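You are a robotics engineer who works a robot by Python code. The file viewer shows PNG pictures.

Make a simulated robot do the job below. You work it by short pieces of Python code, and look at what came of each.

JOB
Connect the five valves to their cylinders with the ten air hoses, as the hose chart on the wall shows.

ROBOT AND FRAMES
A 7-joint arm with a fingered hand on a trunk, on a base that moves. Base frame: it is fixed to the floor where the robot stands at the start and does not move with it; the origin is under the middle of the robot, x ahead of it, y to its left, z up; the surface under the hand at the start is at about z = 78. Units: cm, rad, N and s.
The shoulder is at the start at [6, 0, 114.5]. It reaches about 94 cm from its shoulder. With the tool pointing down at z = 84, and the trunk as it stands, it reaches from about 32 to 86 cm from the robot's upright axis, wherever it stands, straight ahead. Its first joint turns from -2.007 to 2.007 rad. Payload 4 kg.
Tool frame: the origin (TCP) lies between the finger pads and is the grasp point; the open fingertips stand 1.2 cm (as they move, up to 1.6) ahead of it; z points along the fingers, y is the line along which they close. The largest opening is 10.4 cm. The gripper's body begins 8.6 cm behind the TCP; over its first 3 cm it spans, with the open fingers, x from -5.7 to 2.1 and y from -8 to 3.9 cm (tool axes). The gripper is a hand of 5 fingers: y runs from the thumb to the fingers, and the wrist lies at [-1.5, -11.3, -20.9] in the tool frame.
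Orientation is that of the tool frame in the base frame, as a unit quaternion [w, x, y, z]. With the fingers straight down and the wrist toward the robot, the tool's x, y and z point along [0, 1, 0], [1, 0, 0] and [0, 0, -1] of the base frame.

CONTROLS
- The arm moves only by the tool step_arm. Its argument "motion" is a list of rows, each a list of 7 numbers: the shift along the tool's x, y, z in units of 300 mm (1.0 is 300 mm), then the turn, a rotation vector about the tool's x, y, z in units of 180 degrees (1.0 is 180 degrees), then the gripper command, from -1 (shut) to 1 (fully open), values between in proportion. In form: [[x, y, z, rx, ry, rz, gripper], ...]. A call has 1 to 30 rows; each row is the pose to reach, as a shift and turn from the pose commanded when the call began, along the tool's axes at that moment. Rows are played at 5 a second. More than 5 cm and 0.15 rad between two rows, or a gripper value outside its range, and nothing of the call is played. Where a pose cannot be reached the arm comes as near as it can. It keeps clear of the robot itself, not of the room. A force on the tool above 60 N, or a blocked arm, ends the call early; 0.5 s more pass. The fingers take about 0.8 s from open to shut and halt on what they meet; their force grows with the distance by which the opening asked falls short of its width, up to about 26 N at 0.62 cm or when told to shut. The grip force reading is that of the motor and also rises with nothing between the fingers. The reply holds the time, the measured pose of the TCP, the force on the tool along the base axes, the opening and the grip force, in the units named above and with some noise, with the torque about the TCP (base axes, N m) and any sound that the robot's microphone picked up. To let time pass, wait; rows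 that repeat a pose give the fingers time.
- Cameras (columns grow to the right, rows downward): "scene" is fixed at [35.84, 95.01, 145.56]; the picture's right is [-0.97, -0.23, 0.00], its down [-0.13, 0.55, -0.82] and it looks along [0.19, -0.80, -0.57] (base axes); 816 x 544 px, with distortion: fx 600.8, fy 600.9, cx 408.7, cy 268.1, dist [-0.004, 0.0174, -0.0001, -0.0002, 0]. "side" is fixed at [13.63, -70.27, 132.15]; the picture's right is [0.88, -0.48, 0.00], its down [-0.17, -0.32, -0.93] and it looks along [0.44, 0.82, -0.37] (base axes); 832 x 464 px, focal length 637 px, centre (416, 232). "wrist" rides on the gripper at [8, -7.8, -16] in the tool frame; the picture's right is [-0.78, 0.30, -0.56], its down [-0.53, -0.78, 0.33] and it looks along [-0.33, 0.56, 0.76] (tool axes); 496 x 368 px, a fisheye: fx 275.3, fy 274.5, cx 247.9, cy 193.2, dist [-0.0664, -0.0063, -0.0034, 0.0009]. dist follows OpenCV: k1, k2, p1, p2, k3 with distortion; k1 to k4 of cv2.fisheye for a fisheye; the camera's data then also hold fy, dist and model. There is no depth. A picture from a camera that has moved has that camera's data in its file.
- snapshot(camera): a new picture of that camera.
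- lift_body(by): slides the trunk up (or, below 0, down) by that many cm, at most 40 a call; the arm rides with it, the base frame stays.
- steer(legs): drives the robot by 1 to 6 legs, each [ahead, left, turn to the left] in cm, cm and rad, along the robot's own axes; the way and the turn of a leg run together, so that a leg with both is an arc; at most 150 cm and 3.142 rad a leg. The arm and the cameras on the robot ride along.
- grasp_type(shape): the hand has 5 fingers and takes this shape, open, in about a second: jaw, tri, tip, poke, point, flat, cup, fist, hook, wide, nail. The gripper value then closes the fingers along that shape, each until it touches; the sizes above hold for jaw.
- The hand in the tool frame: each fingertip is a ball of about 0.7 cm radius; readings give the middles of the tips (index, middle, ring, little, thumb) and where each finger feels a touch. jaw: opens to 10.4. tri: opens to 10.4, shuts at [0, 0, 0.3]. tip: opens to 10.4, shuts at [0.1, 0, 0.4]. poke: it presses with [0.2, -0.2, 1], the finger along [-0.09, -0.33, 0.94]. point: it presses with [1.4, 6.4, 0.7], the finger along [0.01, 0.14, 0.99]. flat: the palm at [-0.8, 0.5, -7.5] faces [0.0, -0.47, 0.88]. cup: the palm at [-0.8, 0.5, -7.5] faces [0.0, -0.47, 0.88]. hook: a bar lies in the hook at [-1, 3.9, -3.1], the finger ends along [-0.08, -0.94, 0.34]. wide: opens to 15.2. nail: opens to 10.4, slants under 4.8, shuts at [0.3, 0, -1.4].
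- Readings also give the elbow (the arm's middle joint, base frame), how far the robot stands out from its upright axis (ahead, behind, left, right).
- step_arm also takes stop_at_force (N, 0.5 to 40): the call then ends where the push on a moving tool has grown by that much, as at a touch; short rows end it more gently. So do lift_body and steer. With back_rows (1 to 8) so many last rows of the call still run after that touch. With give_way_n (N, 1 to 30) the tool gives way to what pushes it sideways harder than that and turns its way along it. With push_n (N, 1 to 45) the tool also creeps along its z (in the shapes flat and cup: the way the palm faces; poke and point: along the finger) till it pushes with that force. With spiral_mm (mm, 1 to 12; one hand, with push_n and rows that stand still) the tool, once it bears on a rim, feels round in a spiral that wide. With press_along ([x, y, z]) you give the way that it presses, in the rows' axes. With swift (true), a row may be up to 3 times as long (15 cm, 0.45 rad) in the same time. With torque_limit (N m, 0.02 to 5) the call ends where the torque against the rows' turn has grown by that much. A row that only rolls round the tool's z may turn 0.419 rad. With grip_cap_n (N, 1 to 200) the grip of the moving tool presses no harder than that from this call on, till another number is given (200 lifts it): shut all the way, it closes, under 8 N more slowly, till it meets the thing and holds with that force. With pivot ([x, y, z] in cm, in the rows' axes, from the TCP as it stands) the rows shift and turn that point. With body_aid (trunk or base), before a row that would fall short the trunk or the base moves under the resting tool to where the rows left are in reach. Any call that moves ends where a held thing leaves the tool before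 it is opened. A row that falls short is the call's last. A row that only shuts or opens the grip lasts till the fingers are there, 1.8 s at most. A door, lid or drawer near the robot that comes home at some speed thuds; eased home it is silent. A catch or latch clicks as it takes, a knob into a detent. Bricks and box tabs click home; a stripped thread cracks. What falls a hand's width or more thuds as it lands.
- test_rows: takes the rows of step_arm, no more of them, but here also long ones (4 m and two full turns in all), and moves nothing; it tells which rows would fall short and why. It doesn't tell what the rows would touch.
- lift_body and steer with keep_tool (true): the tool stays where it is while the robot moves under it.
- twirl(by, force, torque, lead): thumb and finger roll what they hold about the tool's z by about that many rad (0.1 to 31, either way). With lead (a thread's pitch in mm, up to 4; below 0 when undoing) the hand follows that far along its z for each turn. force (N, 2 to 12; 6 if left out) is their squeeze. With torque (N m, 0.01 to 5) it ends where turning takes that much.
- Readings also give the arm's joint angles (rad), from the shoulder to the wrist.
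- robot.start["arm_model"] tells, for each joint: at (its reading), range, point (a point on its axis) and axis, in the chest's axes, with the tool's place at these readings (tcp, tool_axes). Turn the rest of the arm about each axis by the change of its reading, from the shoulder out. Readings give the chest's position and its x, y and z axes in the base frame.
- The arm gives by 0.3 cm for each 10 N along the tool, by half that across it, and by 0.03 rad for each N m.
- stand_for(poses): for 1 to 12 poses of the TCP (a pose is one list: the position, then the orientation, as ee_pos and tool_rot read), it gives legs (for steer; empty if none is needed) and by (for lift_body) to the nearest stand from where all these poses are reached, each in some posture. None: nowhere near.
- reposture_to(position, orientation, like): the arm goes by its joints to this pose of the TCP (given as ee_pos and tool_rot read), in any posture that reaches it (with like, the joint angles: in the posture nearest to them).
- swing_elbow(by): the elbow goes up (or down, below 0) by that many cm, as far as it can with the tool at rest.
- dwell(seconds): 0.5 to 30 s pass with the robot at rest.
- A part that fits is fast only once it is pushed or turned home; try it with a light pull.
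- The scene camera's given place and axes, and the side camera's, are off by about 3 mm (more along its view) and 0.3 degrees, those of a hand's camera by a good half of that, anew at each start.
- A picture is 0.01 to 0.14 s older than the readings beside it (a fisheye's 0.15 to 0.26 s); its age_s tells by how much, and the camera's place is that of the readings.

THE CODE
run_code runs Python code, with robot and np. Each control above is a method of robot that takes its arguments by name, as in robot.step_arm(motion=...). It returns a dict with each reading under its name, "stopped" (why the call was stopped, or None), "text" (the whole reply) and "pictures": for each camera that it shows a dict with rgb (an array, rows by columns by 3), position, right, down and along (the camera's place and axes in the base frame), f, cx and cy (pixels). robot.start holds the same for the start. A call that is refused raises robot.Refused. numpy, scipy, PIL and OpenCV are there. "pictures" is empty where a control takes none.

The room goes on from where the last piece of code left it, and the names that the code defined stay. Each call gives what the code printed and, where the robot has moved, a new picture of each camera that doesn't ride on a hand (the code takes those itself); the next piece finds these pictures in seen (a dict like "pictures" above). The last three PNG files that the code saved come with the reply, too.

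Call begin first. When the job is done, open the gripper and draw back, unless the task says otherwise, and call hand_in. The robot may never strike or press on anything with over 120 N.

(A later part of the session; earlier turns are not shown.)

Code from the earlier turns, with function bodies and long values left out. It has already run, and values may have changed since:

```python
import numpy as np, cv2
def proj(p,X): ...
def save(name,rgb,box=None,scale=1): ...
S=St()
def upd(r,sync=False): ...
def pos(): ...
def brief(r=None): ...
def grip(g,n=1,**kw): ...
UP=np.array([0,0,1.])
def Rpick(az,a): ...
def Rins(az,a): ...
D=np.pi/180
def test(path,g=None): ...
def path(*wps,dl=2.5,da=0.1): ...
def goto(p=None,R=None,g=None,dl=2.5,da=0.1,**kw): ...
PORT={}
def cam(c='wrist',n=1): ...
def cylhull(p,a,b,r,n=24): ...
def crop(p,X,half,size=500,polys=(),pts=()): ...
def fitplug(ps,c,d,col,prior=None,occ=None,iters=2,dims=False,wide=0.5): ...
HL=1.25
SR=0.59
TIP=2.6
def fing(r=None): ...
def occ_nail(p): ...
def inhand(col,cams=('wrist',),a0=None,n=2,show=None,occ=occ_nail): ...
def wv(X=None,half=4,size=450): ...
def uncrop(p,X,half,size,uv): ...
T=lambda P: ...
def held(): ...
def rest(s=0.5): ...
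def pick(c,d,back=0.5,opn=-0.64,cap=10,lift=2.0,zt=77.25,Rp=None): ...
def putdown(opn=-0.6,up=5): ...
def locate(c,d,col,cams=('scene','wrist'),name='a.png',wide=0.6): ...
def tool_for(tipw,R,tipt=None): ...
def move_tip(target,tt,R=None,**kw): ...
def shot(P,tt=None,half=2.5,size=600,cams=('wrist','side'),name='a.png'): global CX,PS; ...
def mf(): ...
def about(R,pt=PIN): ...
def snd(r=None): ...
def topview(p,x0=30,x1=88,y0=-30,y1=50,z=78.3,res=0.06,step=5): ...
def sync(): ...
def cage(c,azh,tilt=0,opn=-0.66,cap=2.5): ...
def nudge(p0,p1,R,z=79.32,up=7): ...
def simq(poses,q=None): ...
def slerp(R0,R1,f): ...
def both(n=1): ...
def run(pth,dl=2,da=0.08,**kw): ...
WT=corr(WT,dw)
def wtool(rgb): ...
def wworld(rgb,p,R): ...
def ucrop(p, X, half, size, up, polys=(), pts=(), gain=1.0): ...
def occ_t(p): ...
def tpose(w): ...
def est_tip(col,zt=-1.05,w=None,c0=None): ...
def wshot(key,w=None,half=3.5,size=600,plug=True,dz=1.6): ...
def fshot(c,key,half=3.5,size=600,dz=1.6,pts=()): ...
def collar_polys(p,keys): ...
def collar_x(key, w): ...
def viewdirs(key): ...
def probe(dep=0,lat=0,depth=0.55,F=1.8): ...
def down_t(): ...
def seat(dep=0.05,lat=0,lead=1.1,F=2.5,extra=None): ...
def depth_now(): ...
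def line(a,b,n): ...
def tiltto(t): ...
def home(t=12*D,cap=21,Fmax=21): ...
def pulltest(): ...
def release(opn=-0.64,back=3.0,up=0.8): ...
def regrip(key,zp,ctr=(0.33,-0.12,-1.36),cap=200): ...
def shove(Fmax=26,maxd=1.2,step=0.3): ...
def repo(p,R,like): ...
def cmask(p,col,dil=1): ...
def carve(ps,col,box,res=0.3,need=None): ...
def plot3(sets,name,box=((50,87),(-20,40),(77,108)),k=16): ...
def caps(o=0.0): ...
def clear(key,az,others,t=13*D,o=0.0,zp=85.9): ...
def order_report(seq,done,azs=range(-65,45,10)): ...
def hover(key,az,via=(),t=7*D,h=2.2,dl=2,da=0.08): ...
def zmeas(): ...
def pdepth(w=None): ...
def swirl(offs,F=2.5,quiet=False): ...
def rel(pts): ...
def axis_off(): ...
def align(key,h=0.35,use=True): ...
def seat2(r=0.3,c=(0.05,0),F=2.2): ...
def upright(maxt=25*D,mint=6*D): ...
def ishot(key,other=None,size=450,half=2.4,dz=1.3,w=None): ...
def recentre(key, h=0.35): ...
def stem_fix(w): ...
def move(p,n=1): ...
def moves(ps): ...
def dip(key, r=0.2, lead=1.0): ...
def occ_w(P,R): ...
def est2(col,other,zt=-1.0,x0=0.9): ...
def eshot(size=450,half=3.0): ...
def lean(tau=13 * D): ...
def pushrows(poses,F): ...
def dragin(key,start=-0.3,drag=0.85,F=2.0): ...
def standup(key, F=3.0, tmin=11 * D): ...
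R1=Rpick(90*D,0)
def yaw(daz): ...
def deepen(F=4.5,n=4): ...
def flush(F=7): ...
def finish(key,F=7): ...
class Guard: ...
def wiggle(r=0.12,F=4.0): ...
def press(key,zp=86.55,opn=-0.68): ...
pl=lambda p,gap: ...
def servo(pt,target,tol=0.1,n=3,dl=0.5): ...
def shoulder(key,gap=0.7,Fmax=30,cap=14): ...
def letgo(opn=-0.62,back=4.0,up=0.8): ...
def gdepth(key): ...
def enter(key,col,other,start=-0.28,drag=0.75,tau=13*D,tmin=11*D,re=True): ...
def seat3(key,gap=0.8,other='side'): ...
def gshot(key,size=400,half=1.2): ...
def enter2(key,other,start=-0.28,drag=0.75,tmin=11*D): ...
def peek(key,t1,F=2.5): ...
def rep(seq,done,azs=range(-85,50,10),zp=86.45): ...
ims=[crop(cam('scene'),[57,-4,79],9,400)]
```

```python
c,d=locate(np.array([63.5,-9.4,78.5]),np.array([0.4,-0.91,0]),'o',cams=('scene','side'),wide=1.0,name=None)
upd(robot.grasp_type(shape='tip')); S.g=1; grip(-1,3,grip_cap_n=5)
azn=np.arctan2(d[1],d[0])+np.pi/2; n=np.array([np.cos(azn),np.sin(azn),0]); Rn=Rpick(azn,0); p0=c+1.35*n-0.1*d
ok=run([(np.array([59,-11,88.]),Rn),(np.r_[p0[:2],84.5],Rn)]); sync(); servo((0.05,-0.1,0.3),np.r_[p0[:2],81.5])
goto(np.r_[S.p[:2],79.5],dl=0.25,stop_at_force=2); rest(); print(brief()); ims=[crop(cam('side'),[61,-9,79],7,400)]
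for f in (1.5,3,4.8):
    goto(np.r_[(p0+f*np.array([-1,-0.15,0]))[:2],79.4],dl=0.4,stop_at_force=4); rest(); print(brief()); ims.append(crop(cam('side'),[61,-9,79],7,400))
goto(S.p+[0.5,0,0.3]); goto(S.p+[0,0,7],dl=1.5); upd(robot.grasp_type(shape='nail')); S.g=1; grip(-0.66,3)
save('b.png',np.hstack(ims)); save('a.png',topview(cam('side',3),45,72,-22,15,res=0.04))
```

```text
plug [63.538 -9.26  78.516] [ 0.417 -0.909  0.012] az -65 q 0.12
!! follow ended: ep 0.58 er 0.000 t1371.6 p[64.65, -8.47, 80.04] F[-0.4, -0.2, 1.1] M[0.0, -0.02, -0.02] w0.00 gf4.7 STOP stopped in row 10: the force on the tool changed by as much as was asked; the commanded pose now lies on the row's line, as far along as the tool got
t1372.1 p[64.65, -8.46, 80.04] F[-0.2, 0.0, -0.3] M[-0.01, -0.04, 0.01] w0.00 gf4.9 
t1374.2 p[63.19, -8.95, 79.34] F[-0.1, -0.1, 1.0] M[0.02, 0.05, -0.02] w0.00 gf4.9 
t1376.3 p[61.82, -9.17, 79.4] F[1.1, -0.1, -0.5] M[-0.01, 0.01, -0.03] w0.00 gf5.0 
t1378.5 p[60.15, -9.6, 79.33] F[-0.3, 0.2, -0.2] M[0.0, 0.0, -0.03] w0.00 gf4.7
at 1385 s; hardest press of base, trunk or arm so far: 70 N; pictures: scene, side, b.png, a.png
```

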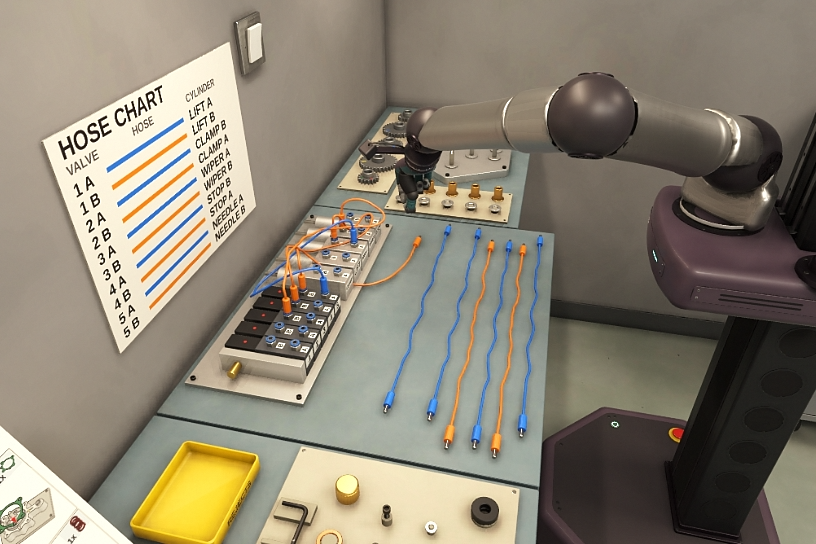

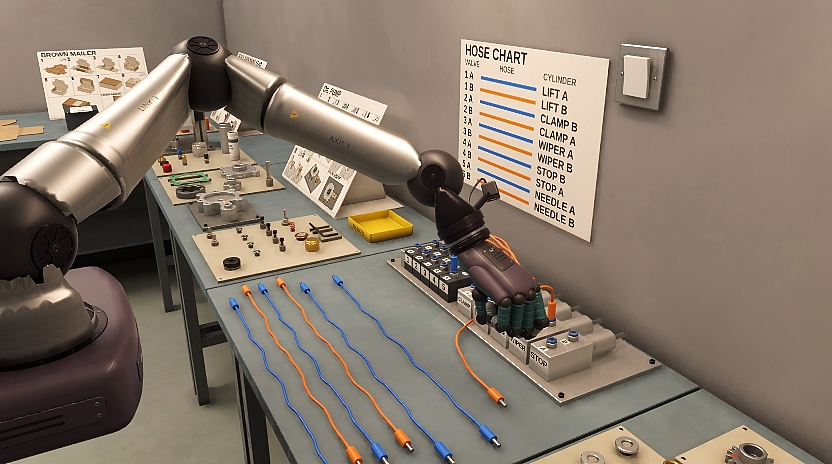

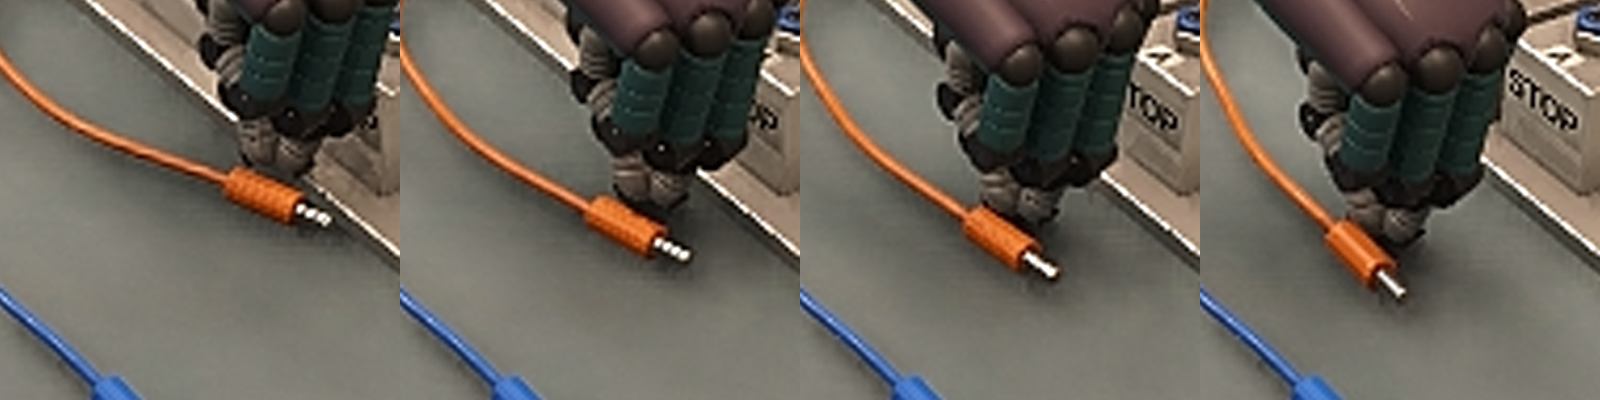

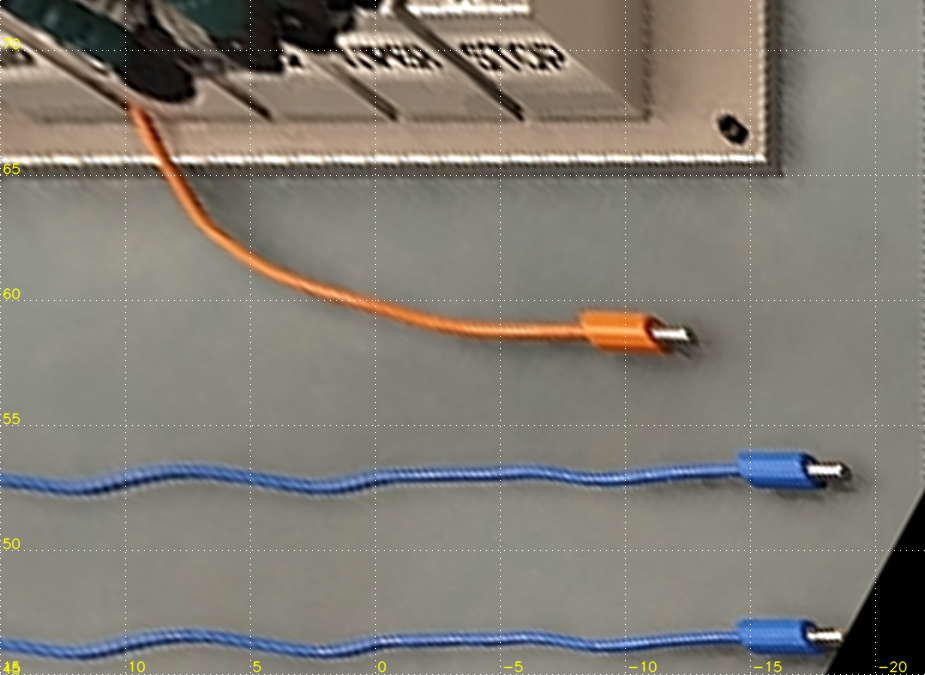

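```python
R3=Rpick(-92*D,0)
pre=[(np.array([54,-12,93.]),Rpick(0*D,0)),(np.array([55,-13,91.]),Rpick(-60*D,0)),(np.array([58.6,-10.5,85.]),R3)]
ok=run(pre); upd(robot.swing_elbow(by=6)); sync(); print(ok,S.r['joint angles'],S.r['elbow'])
c,d=locate(np.array([58.6,-10.1,78.5]),np.array([0,-1.,0]),'o',cams=('scene','wrist'),name=None)
ok=pick(c,d,back=0.6,opn=-0.66); print(ok,S.r['joint angles'])
Rt=Rins(20*D,17*D)
if ok and S.r['gripper_force']>8:
    ok=run([(np.array([57,-5,87.]),R3),(np.array([57,1,94.]),slerp(R3,Rt,0.35)),(np.array([59,5,97.]),slerp(R3,Rt,0.6))],dl=1.2); rest(); print(ok,brief(),mf(),fing(),S.r['joint angles'])
save('b.png',crop(cam('scene',2),[68,8,88],20,700))
```

```text
True [-0.112, 1.302, -0.731, 0.792, 0.511, 1.841, 2.77] [39.61, 3.82, 117.71]
plug [ 58.427 -10.336  78.531] [-0.05  -0.999 -0.005] az -93 q 0.10
!! follow ended: ep 0.45 er 0.006 t1397.5 p[58.49, -9.4, 77.34] F[0.3, 0.2, 1.1] M[0.02, 0.02, 0.04] w1.74 gf0.0 STOP stopped in row 8: the force on the tool changed by as much as was asked; the commanded pose now lies on the row's line, as far along as the tool got
down t1397.5 p[58.49, -9.4, 77.34] F[0.3, 0.2, 1.1] M[0.02, 0.02, 0.04] w1.74 gf0.0 STOP stopped in row 8: the force on the tool changed by as much as was asked; the commanded pose now lies on the row's line, as far along as the tool got tips [0.28, 1.57, -1.39] [0.22, -1.66, -1.44] touch [[0.71, 1.23, -0.68], None, None, None, None]
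shut t1399.0 p[58.49, -9.38, 77.36] F[0.1, 0.4, 0.1] M[0.01, 0.02, 0.02] w0.76 gf5.2  tips [0.32, 1.07, -1.48] [0.27, -1.35, -1.61] touch [[0.5, 0.54, -1.34], None, None, None, [0.37, -0.74, -1.4]]
up t1401.1 p[58.52, -9.4, 79.37] F[0.2, -0.7, -0.7] M[0.0, 0.04, 0.01] w0.59 gf9.6  tips [0.44, 0.88, -1.35] [0.22, -1.18, -1.52] touch [[0.26, 0.48, -1.37], None, None, None, [0.29, -0.67, -1.29]]
True [-0.117, 1.386, -0.693, 0.785, 0.543, 1.759, 2.817]
True t1406.6 p[59.06, 5.21, 97.01] F[0.2, 0.0, -0.5] M[0.04, -0.01, 0.0] w0.58 gf9.8  [-0.17, -0.51, -0.46] tips [0.44, 0.88, -1.35] [0.22, -1.18, -1.52] touch [[0.3, 0.41, -1.19], None, None, None, [0.33, -0.71, -1.31]] [-0.175, 0.752, -0.564, 1.511, 1.171, 1.489, 2.806]
at 1407 s; hardest press of base, trunk or arm so far: 70 N; pictures: scene, side, b.png
```

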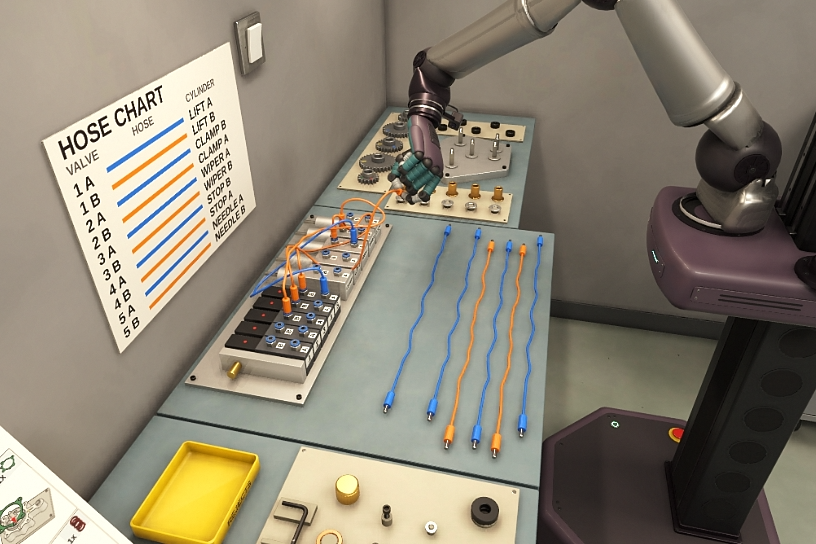

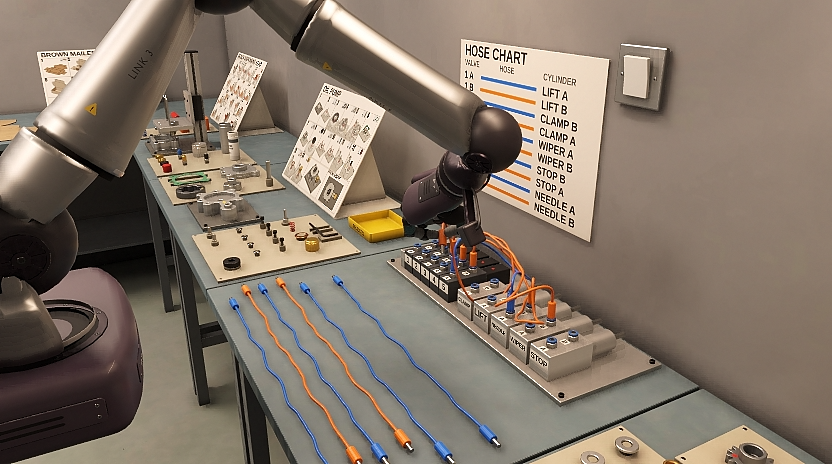

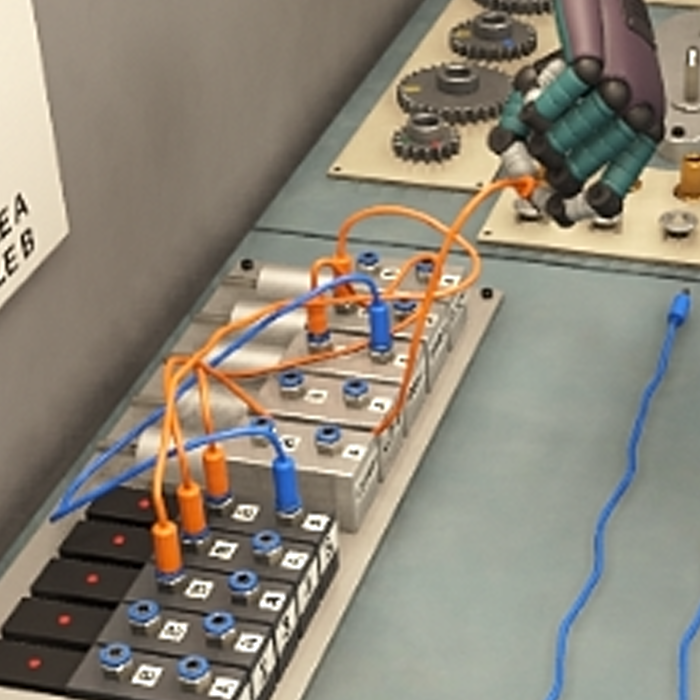

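```python
def carry(pth,step=2.0,da=0.16,Fmax=2.2):
    pth=[(np.array(p,float),R) for p,R in pth]; tx=test(pth)['text']
    if not tx.startswith('every'): print('REFUSED',tx[:200]); return False
    ps=path(*pth,dl=step,da=da); fm=0
    for p,R in ps:
        if not goto(p,R,dl=step/2+0.01,da=da/2+0.001): return False
        f=np.linalg.norm(S.r['wrist_force'])
        if f>Fmax:
            rest(); f=np.linalg.norm(mf())
            if f>Fmax: print('force',mf(),'at',pos()); return False
        if not held(): print('lost',brief()); return False
    rest(); print('carried',brief(),mf(),fing(),S.r['joint angles']); return True
ok=carry([([62,7,102],slerp(R3,Rt,0.85)),([68,8,107],Rins(5*D,20*D)),([73,5,109],Rins(-20*D,22*D))])
save('b.png',crop(cam('scene',2),[72,8,92],22,700))
```

```text
carried t1419.4 p[73.14, 5.25, 109.04] F[0.0, 0.1, 0.1] M[0.0, -0.01, 0.01] w0.58 gf10.4  [-0.05, -0.06, -0.11] tips [0.48, 0.92, -1.46] [0.38, -1.22, -1.5] touch [[0.37, 0.47, -1.18], None, None, None, [0.29, -0.69, -1.28]] [-0.37, 0.546, -0.461, 1.695, 2.297, 0.559, 2.7]
at 1419 s; hardest press of base, trunk or arm so far: 70 N; pictures: scene, side, b.png
```

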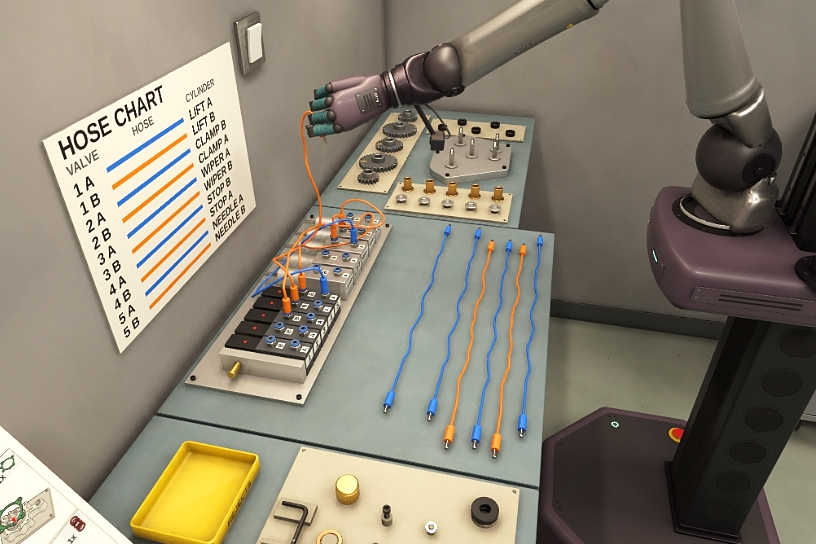

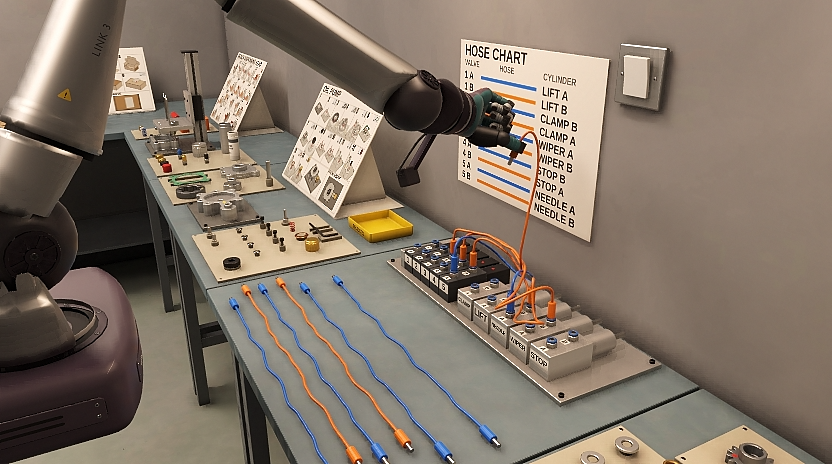

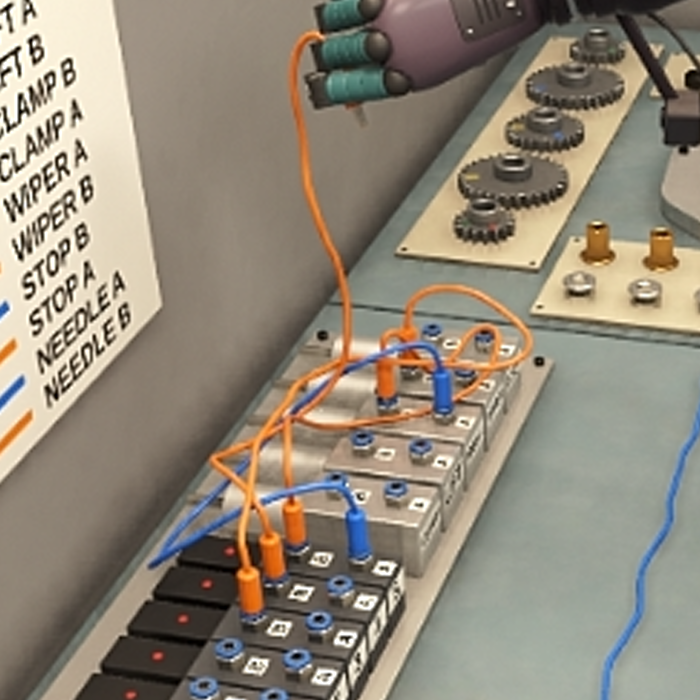

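```python
ok=carry([([79,-3,106],Rins(-25*D,20*D)),([80,-12,100],Rins(-25*D,20*D)),([76,-16,95],Rins(-25*D,18*D))])
def est3(col,others,zt=(-1.0,-0.3),x0=1.0,dy=(0.0,0.05),n=4):
    w=cam(n=3); P,R=tpose(w); ww=wworld(w['rgb'],P,R); os_=[cam(o,n) for o in others]; best=None
    def prior(c,d):
        c=R.T@(c-P); d=R.T@d; g=c+d*(0.35-c[0])/d[0]
        return np.array([(g[1]+0.17)/0.05,(g[2]+1.12)/0.06,(d[1]-dy[0])/dy[1],(d[2]-0.04)/0.25])
    for z in zt:
        d0=np.array([3.1,3.1*dy[0],z+1.12]); d0/=np.linalg.norm(d0); c0=np.array([0.35,-0.17,-1.12])+(x0-0.35)*d0
        c,d,q=fitplug([ww]+os_*2,P+R@c0,R@d0,col,prior,occ_w(P,R),iters=3,wide=0.6)
        if best is None or q<best[2]: best=(c,d,q)
    c,d,q=best; S.ih=(R.T@(c-P),R.T@d); S.tt=S.ih[0]+TIP*S.ih[1]; S.w=w; S.o=os_[0] if os_ else cam('scene')
    print('est3 tip_t',S.tt,'d_t',S.ih[1],'a %.0f'%np.degrees(np.arcsin(S.ih[1][2])),'q %.2f'%q)
    stem_fix(w); c,d=P+R@S.ih[0],R@S.ih[1]
    return np.hstack([ucrop(p,c+0.9*d,3,400,UP,[cylhull(p,c-HL*d,c+HL*d,SR),cylhull(p,c+HL*d,c+TIP*d,0.3)],gain=1.2)[0] for p in [ww]+os_])
save('a.png',est3('o',['side','scene'])); save('b.png',crop(cam('scene',2),[73,2,88],20,700))
```

```text
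carried t1435.8 p[75.91, -16.04, 95.0] F[-0.3, -0.7, -0.8] M[-0.02, 0.0, -0.02] w0.58 gf9.7  [-0.05, 0.28, -0.01] tips [0.48, 0.92, -1.46] [0.38, -1.22, -1.5] touch [[0.29, 0.42, -1.26], None, None, None, [0.41, -0.77, -1.34]] [0.028, 0.984, -0.496, 1.517, 2.4, 0.988, 2.557]
est3 tip_t [ 3.438  0.115 -0.386] d_t [0.983 0.071 0.169] a 10 q 0.16
stem fix -0.03 (score 143) tip_t [ 3.439  0.148 -0.403]
at 1436 s; hardest press of base, trunk or arm so far: 70 N; pictures: scene, side, a.png, b.png
```

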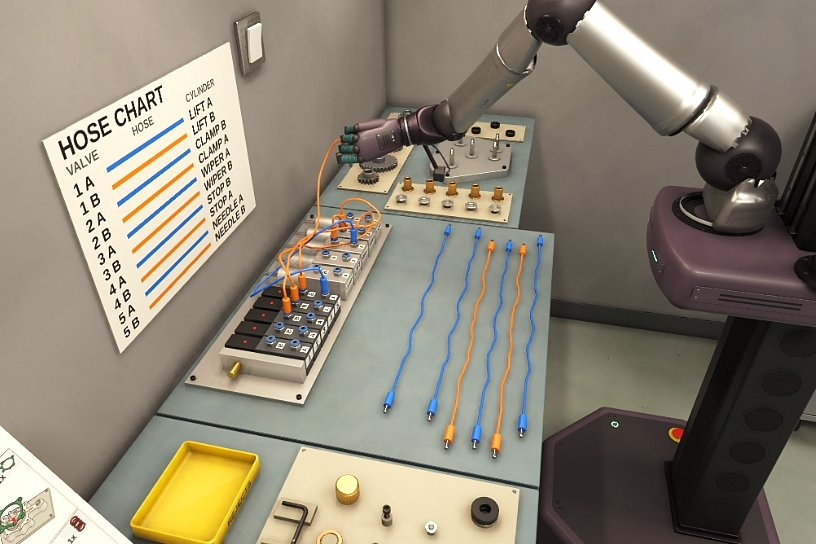

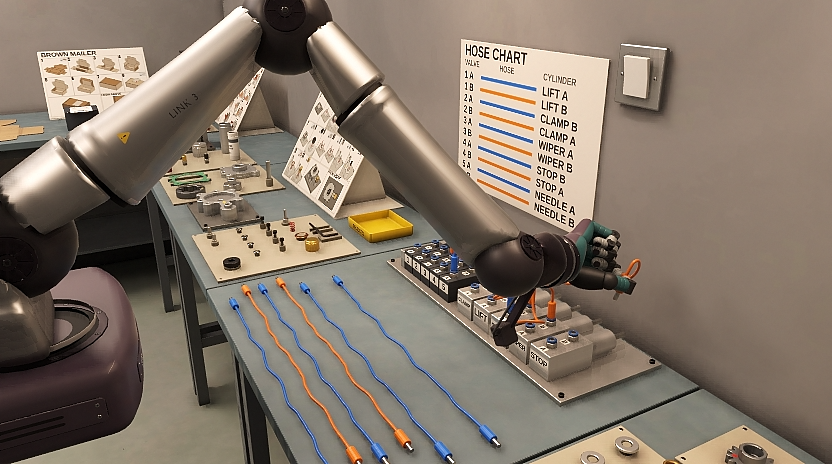

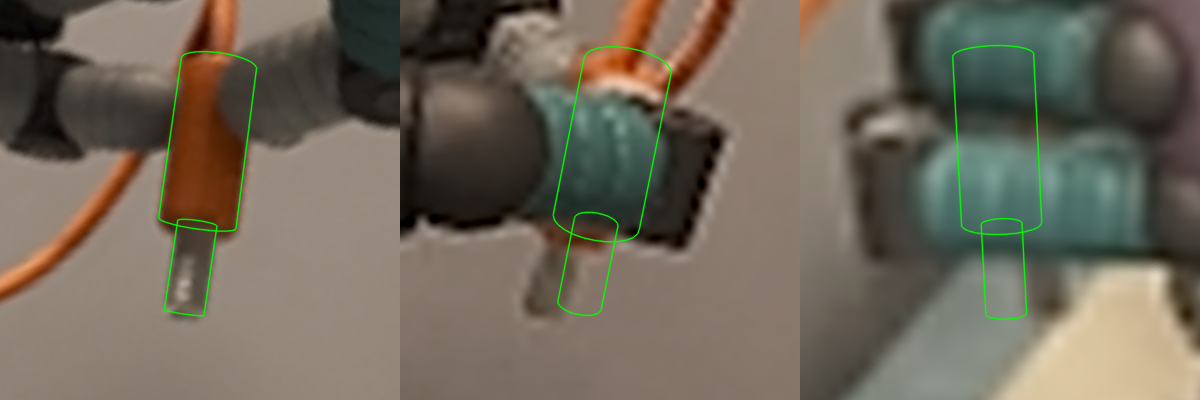

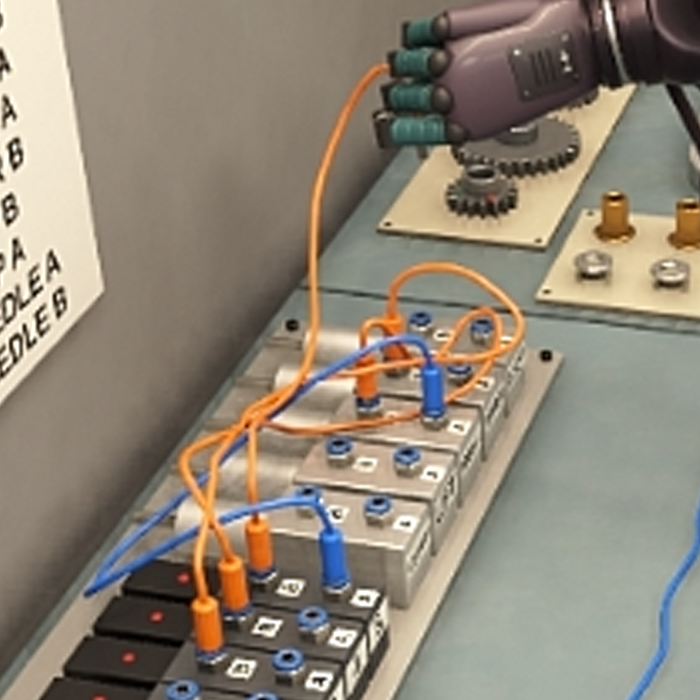

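```python
def settip(tt):
    S.tt=np.array(tt,float); G=np.array([0.35,-0.17,-1.12]); d=(S.tt-G)/np.linalg.norm(S.tt-G); S.ih=(S.tt-TIP*d,d)
def shots(others):
    w=S.w; P,R=tpose(w); ww=wworld(w['rgb'],P,R); c,d=P+R@S.ih[0],R@S.ih[1]; out=[]; S.inv=[]
    for p in [ww]+[cam(o,4) for o in others]:
        im,inv=ucrop(p,c+0.9*d,3,400,UP,[cylhull(p,c-HL*d,c+HL*d,SR),cylhull(p,c+HL*d,c+TIP*d,0.3)],gain=1.2); out.append(im); S.inv.append((p,inv))
    S.PR=(P,R); return np.hstack(out)
def est_n(col,nom=(-0.17,-1.02),sig_=(0.15,0.2)):
    est_tip(col,zt=nom[1]); stem_fix(S.w); r=S.tt-WT['position']; r/=np.linalg.norm(r)
    W=1/np.array(sig_); a=r[1:]*W; b=(np.array(nom)-S.tt[1:])*W; s=a@b/(a@a); settip(S.tt+s*r)
    print('est_n tip',S.tt,'miss %.2f'%np.linalg.norm(S.tt[1:]-nom))
est_n('o'); a=shots(['side','scene'])
ok=hover('SA',-25*D,via=[(np.array([72,-15,92.]),Rins(-25*D,16*D))],t=15*D,h=2.0,dl=1.2)
est_n('o'); save('a.png',np.vstack([a,shots(['side','scene'])])); save('b.png',crop(cam('scene',2),[73,0,88],18,600))
```

```text
tip_t [ 3.642 -0.21  -1.013] d_t [0.997 0.026 0.077] q 0.14
stem fix -0.04 (score 144) tip_t [ 3.642 -0.166 -1.036]
est_n tip [ 3.64  -0.162 -1.028] miss 0.01
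hover t1440.8 p[70.49, -10.02, 89.12] F[-0.1, 0.7, 0.2] M[0.05, 0.0, 0.02] w0.58 gf9.9  tips [0.38, 0.94, -1.42] [0.38, -1.22, -1.5] touch [[0.31, 0.43, -1.2], None, None, None, [0.32, -0.72, -1.23]] [-0.066, 1.033, -0.44, 1.751, 2.656, 1.157, 2.262]
tip_t [ 3.661 -0.046 -1.017] d_t [0.995 0.085 0.049] q 0.25
stem fix 0.01 (score 144) tip_t [ 3.661 -0.057 -1.011]
est_n tip [ 3.684 -0.097 -1.088] miss 0.10
at 1441 s; hardest press of base, trunk or arm so far: 70 N; pictures: scene, side, a.png, b.png
```

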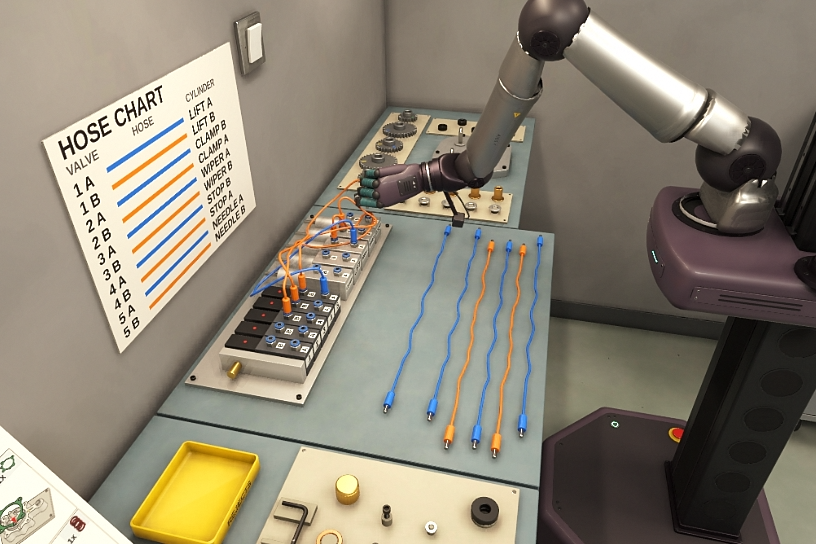

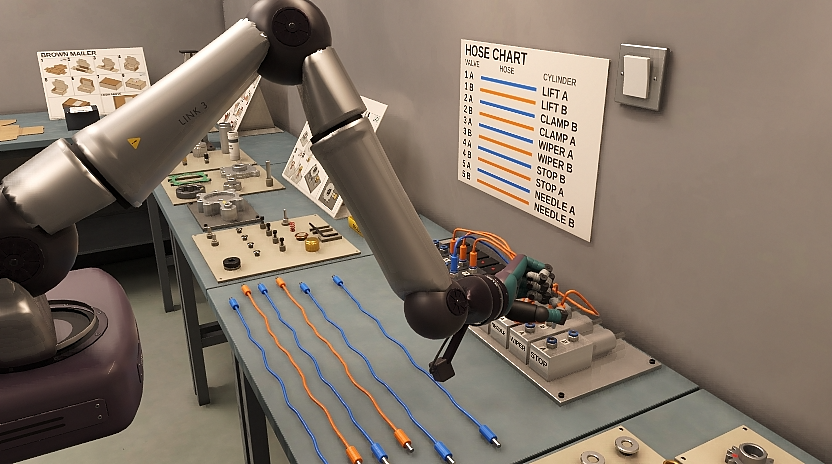

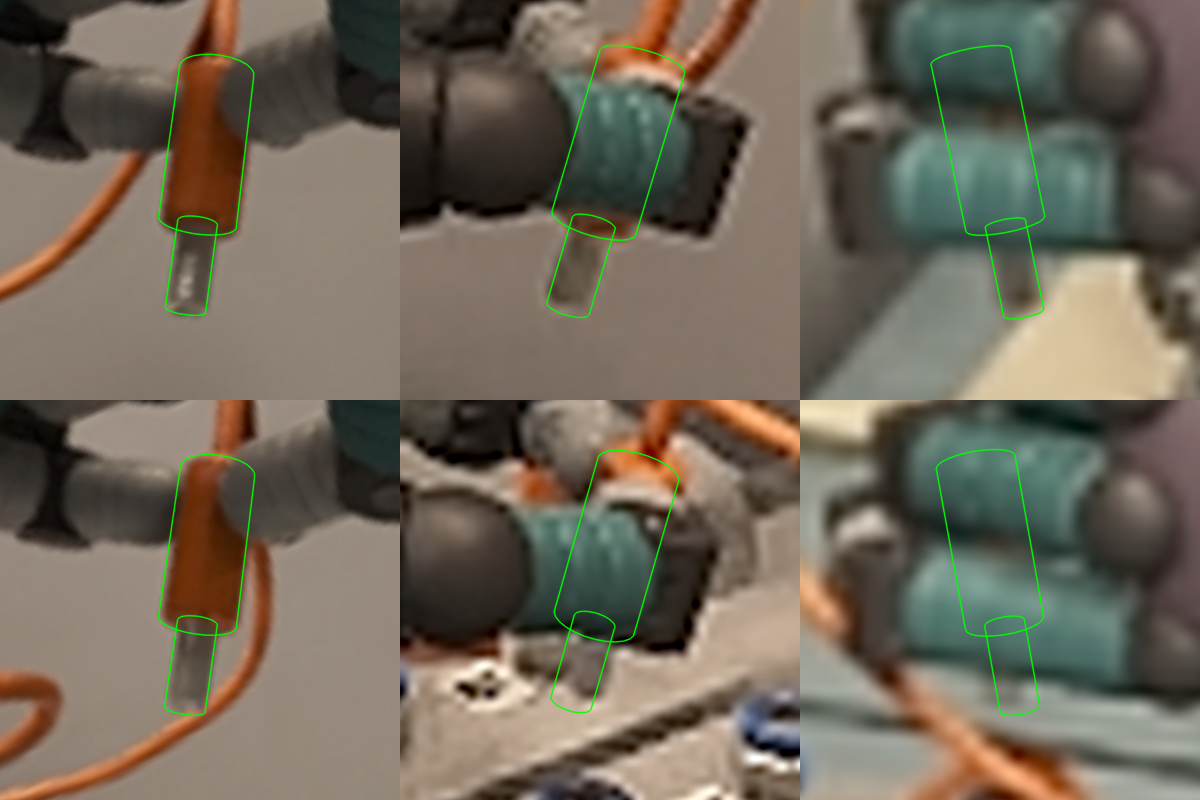

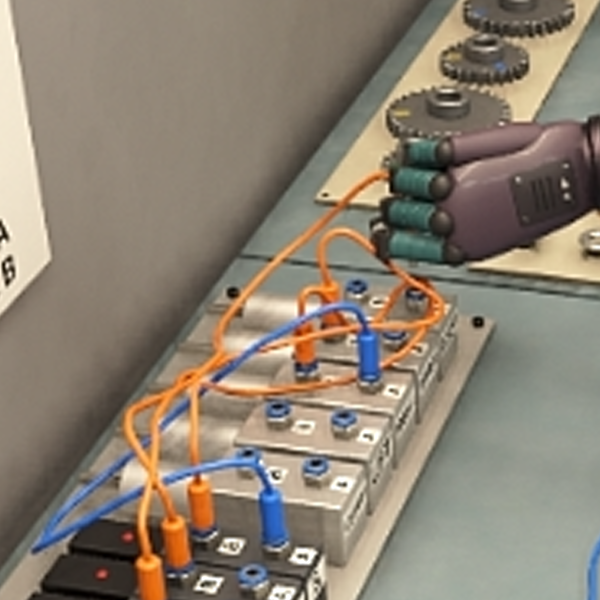

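```python
lean(13*D); est_n('o'); dp=enter2('SA','side')
```

```text
t 13.5 lean [-0.199  0.094 -0.975] camera low at home 79.9
tip_t [ 3.675 -0.115 -1.018] d_t [0.996 0.07  0.061] q 0.28
stem fix -0.05 (score 144) tip_t [ 3.673 -0.061 -1.047]
est_n tip [ 3.688 -0.087 -1.097] miss 0.11
dragged: depth 0.27 [-0.92, 0.11, 1.94]
stood up by [-1.041  0.588] depth 0.47 [0.38, 0.01, 3.64]
off axis [0.089 0.016]
wiggled [0.87, -0.21, 3.22] z 86.97
depth 0.62 tips [0.38, 0.94, -1.42] [0.28, -1.24, -1.55] touch [[0.31, 0.42, -1.16], None, None, None, [0.21, -0.67, -1.25]] [-0.061, 1.112, -0.408, 1.747, 2.74, 1.243, 2.138]
at 1459 s; hardest press of base, trunk or arm so far: 70 N; pictures: scene, side, a.png
```

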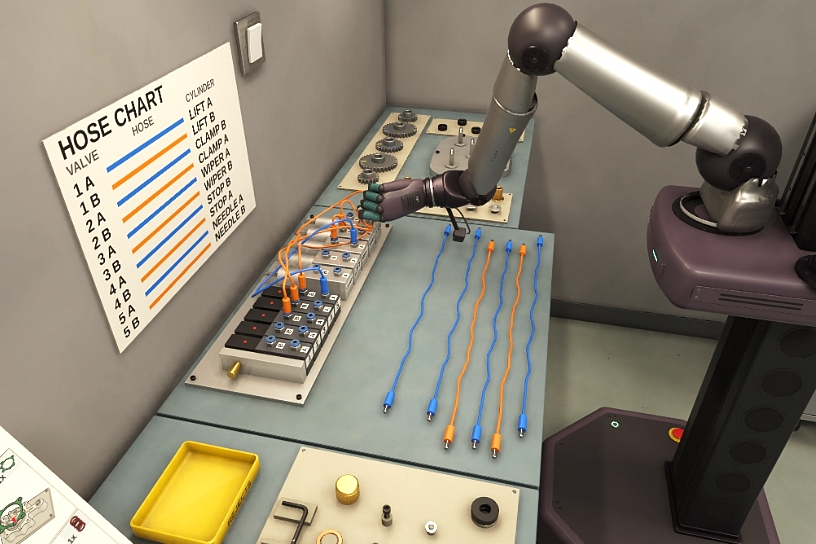

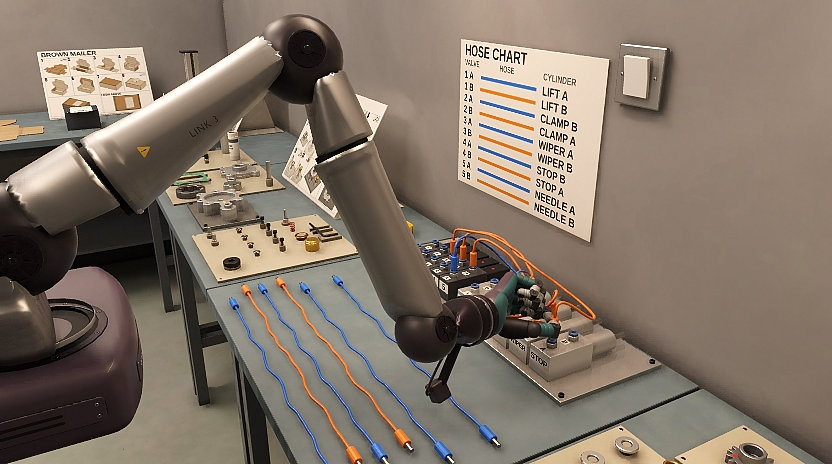

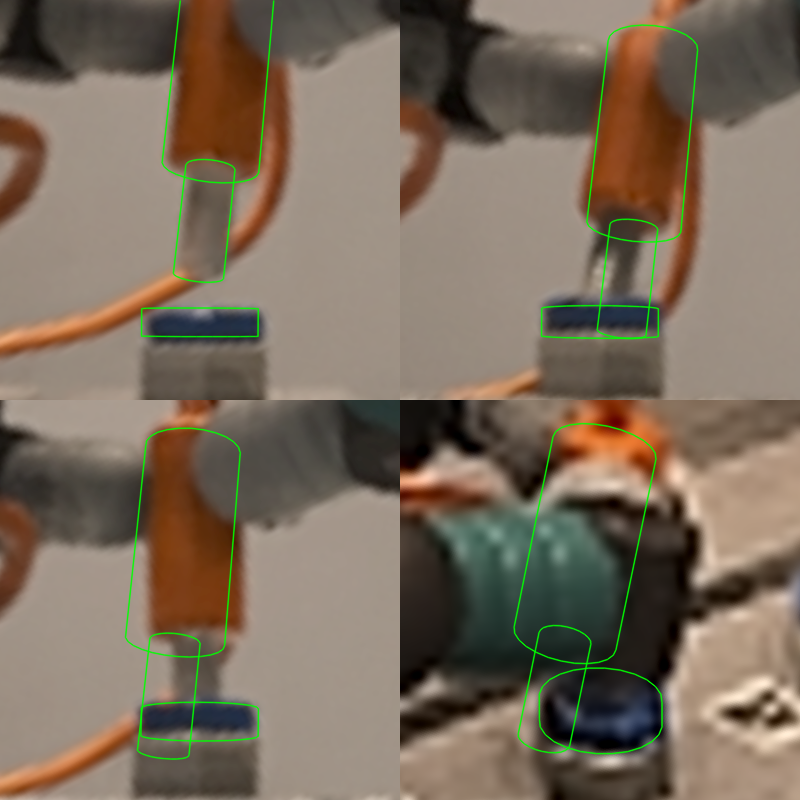

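```python
sn=seat3('SA',gap=0.8,other='side')
if sn:
    goto(S.p+[-4,0,2],dl=1,stop_at_force=4); goto(S.p+[-3,0,6]); rest(); w1=cam(n=2)
    run([(np.array([56,-2,106.]),Rins(-10*D,35*D))]); rest(); w2=cam(n=2)
    sc=cam('scene',3); sd=cam('side',3)
    save('b.png',np.hstack([crop(sc,[71,-4,86],11,600),crop(sd,[71,-4,86],11,600)])); save('c.png',np.hstack([ucrop(w,[71,-4,85],11,600,UP)[0] for w in (w1,w2)]))
```

```text
left [0.064 0.006 0.006]
t1466.6 p[70.18, -9.94, 88.34] F[1.1, 0.5, 1.4] M[-0.01, -0.02, 0.01] w0.00 gf8.7  [-0.08, 0.12, 0.54] tips [0.46, 0.4, -1.43] [0.36, -0.99, -1.55] touch [[0.99, 0.27, -1.34], None, None, None, [1.02, -0.69, -1.34]]
 push 0.19 [0.03, 0.93, 0.71] [] w 0.0
 push 0.39 [0.6, 0.98, 4.0] [] w 0.0
 push 0.59 [-0.67, 0.77, 6.81] [] w 0.0
 push 0.54 [-0.07, 0.23, 8.49] [] w 0.0
 push 0.66 [-1.32, 1.1, 14.27] [] w 0.0
 push 1.08 [-0.57, 0.7, 13.36] ['heard: snap'] w 0.0
tips [0.41, 0.32, -1.41] [0.18, -0.68, -1.62] touch [[0.78, 0.24, -1.38], None, None, None, None]
SNAP
released t1479.5 p[66.52, -8.25, 88.58] F[-0.4, -0.5, 0.2] M[0.0, 0.01, -0.01] w1.95 gf0.0
at 1486 s; hardest press of base, trunk or arm so far: 70 N; pictures: scene, side, a.png, b.png, c.png
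```

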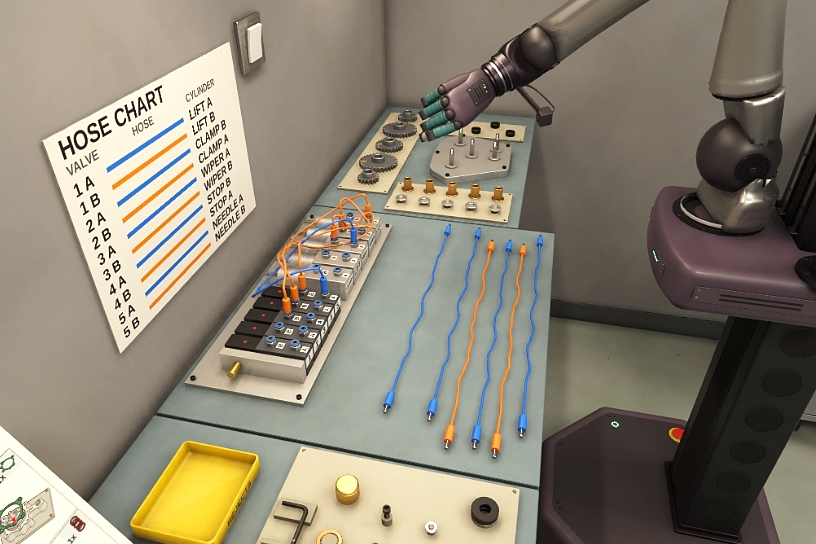

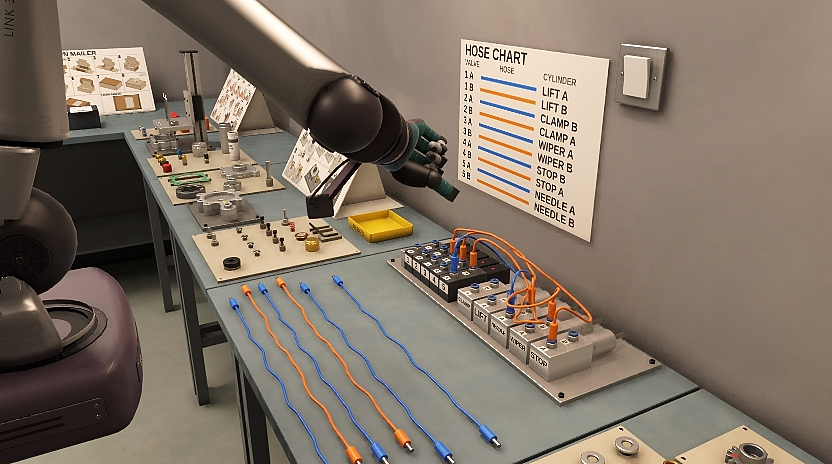

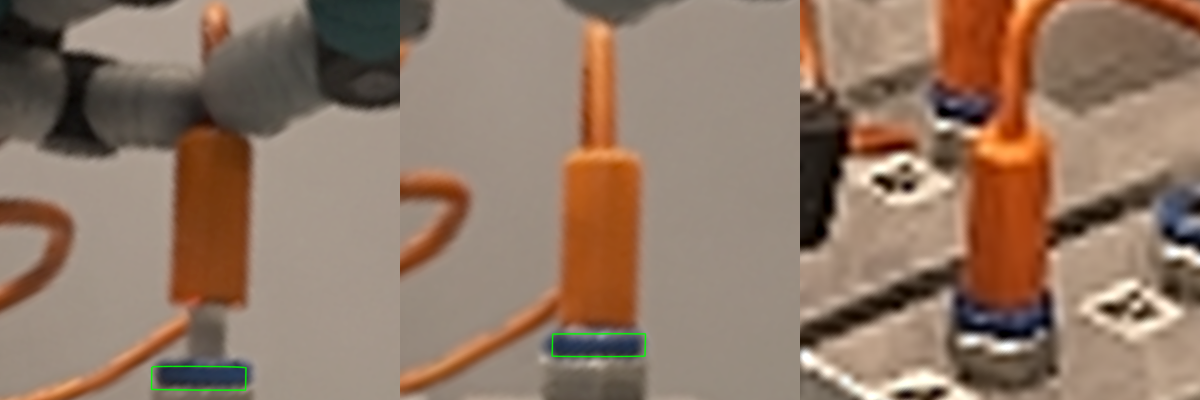

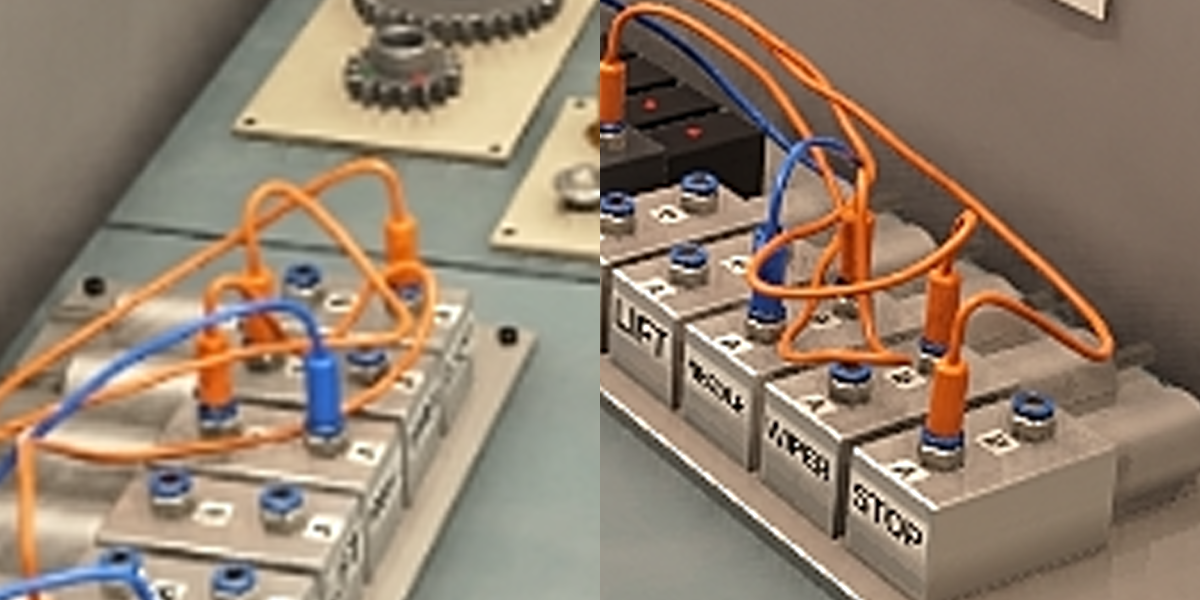

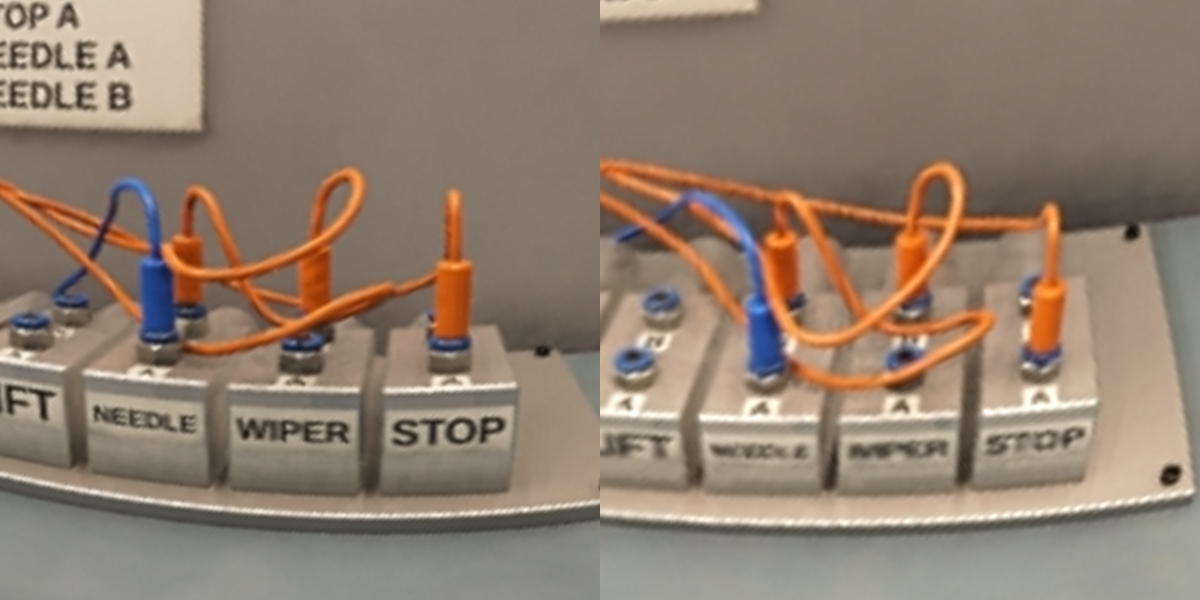

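```python
def plotz(sets,name,box,k=36):
    (x0,x1),(y0,y1),(z0,z1)=box; W=int((y1-y0)*k); H1=int((x1-x0)*k); im=np.full((H1,W,3),30,np.uint8)
    for y in range(int(np.ceil(y0/2))*2,int(y1)+1,2): u=int((y1-y)*k); cv2.line(im,(u,0),(u,H1),(60,60,60)); cv2.putText(im,str(y),(u+2,H1-3),0,0.4,(255,255,0),1)
    for x in range(int(np.ceil(x0/2))*2,int(x1)+1,2): v=int((x1-x)*k); cv2.line(im,(0,v),(W,v),(60,60,60)); cv2.putText(im,'x%d'%x,(2,v-2),0,0.4,(255,255,0),1)
    cm=cv2.applyColorMap(np.arange(256,dtype=np.uint8)[None],cv2.COLORMAP_TURBO)[0][:,::-1]
    g=np.vstack([s for s in sets if len(s)])
    for P in g[np.argsort(g[:,2])]:
        c=tuple(int(v) for v in cm[int(np.clip((P[2]-z0)/(z1-z0),0,1)*255)]); cv2.circle(im,(int((y1-P[1])*k),int((x1-P[0])*k)),3,c,-1)
    for key,P in PORT.items(): cv2.circle(im,(int((y1-P[1])*k),int((x1-P[0])*k)),int(0.7*k),(255,255,255),1)
    for i,z in enumerate(np.arange(z0,z1+.1,1)): cv2.putText(im,'%d'%z,(40+i*26,14),0,0.45,tuple(int(v) for v in cm[int((z-z0)/(z1-z0)*255)]),2)
    if name: save(name,im)
    return im
def vote(ps,col,box,res=0.2,need=None):
    g=np.stack(np.meshgrid(*[np.arange(a,b,res) for a,b in box],indexing='ij'),-1).reshape(-1,3); miss=np.zeros(len(g),int); allow=len(ps)-(need or len(ps))
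    for p in ps:
        m=cmask(p,col,0); uv=np.round(np.atleast_2d(proj(p,g))).astype(int)
        k=(uv[:,0]>=0)&(uv[:,1]>=0)&(uv[:,0]<m.shape[1])&(uv[:,1]<m.shape[0]); k[k]=m[uv[k,1],uv[k,0]]>0; miss+=~k; ok=miss<=allow; g,miss=g[ok],miss[ok]
        if len(g)<2: break
    return g
box=((62,83),(-14,12),(83,93))
g=vote([sc,sd,w1,w2],'o',box); gb=vote([sc,sd,w1,w2],'b',box); print(len(g),len(gb)); plotz([g,gb],'a.png',box);
```

```text
6023 248
at 1486 s; hardest press of base, trunk or arm so far: 70 N; pictures: a.png
```

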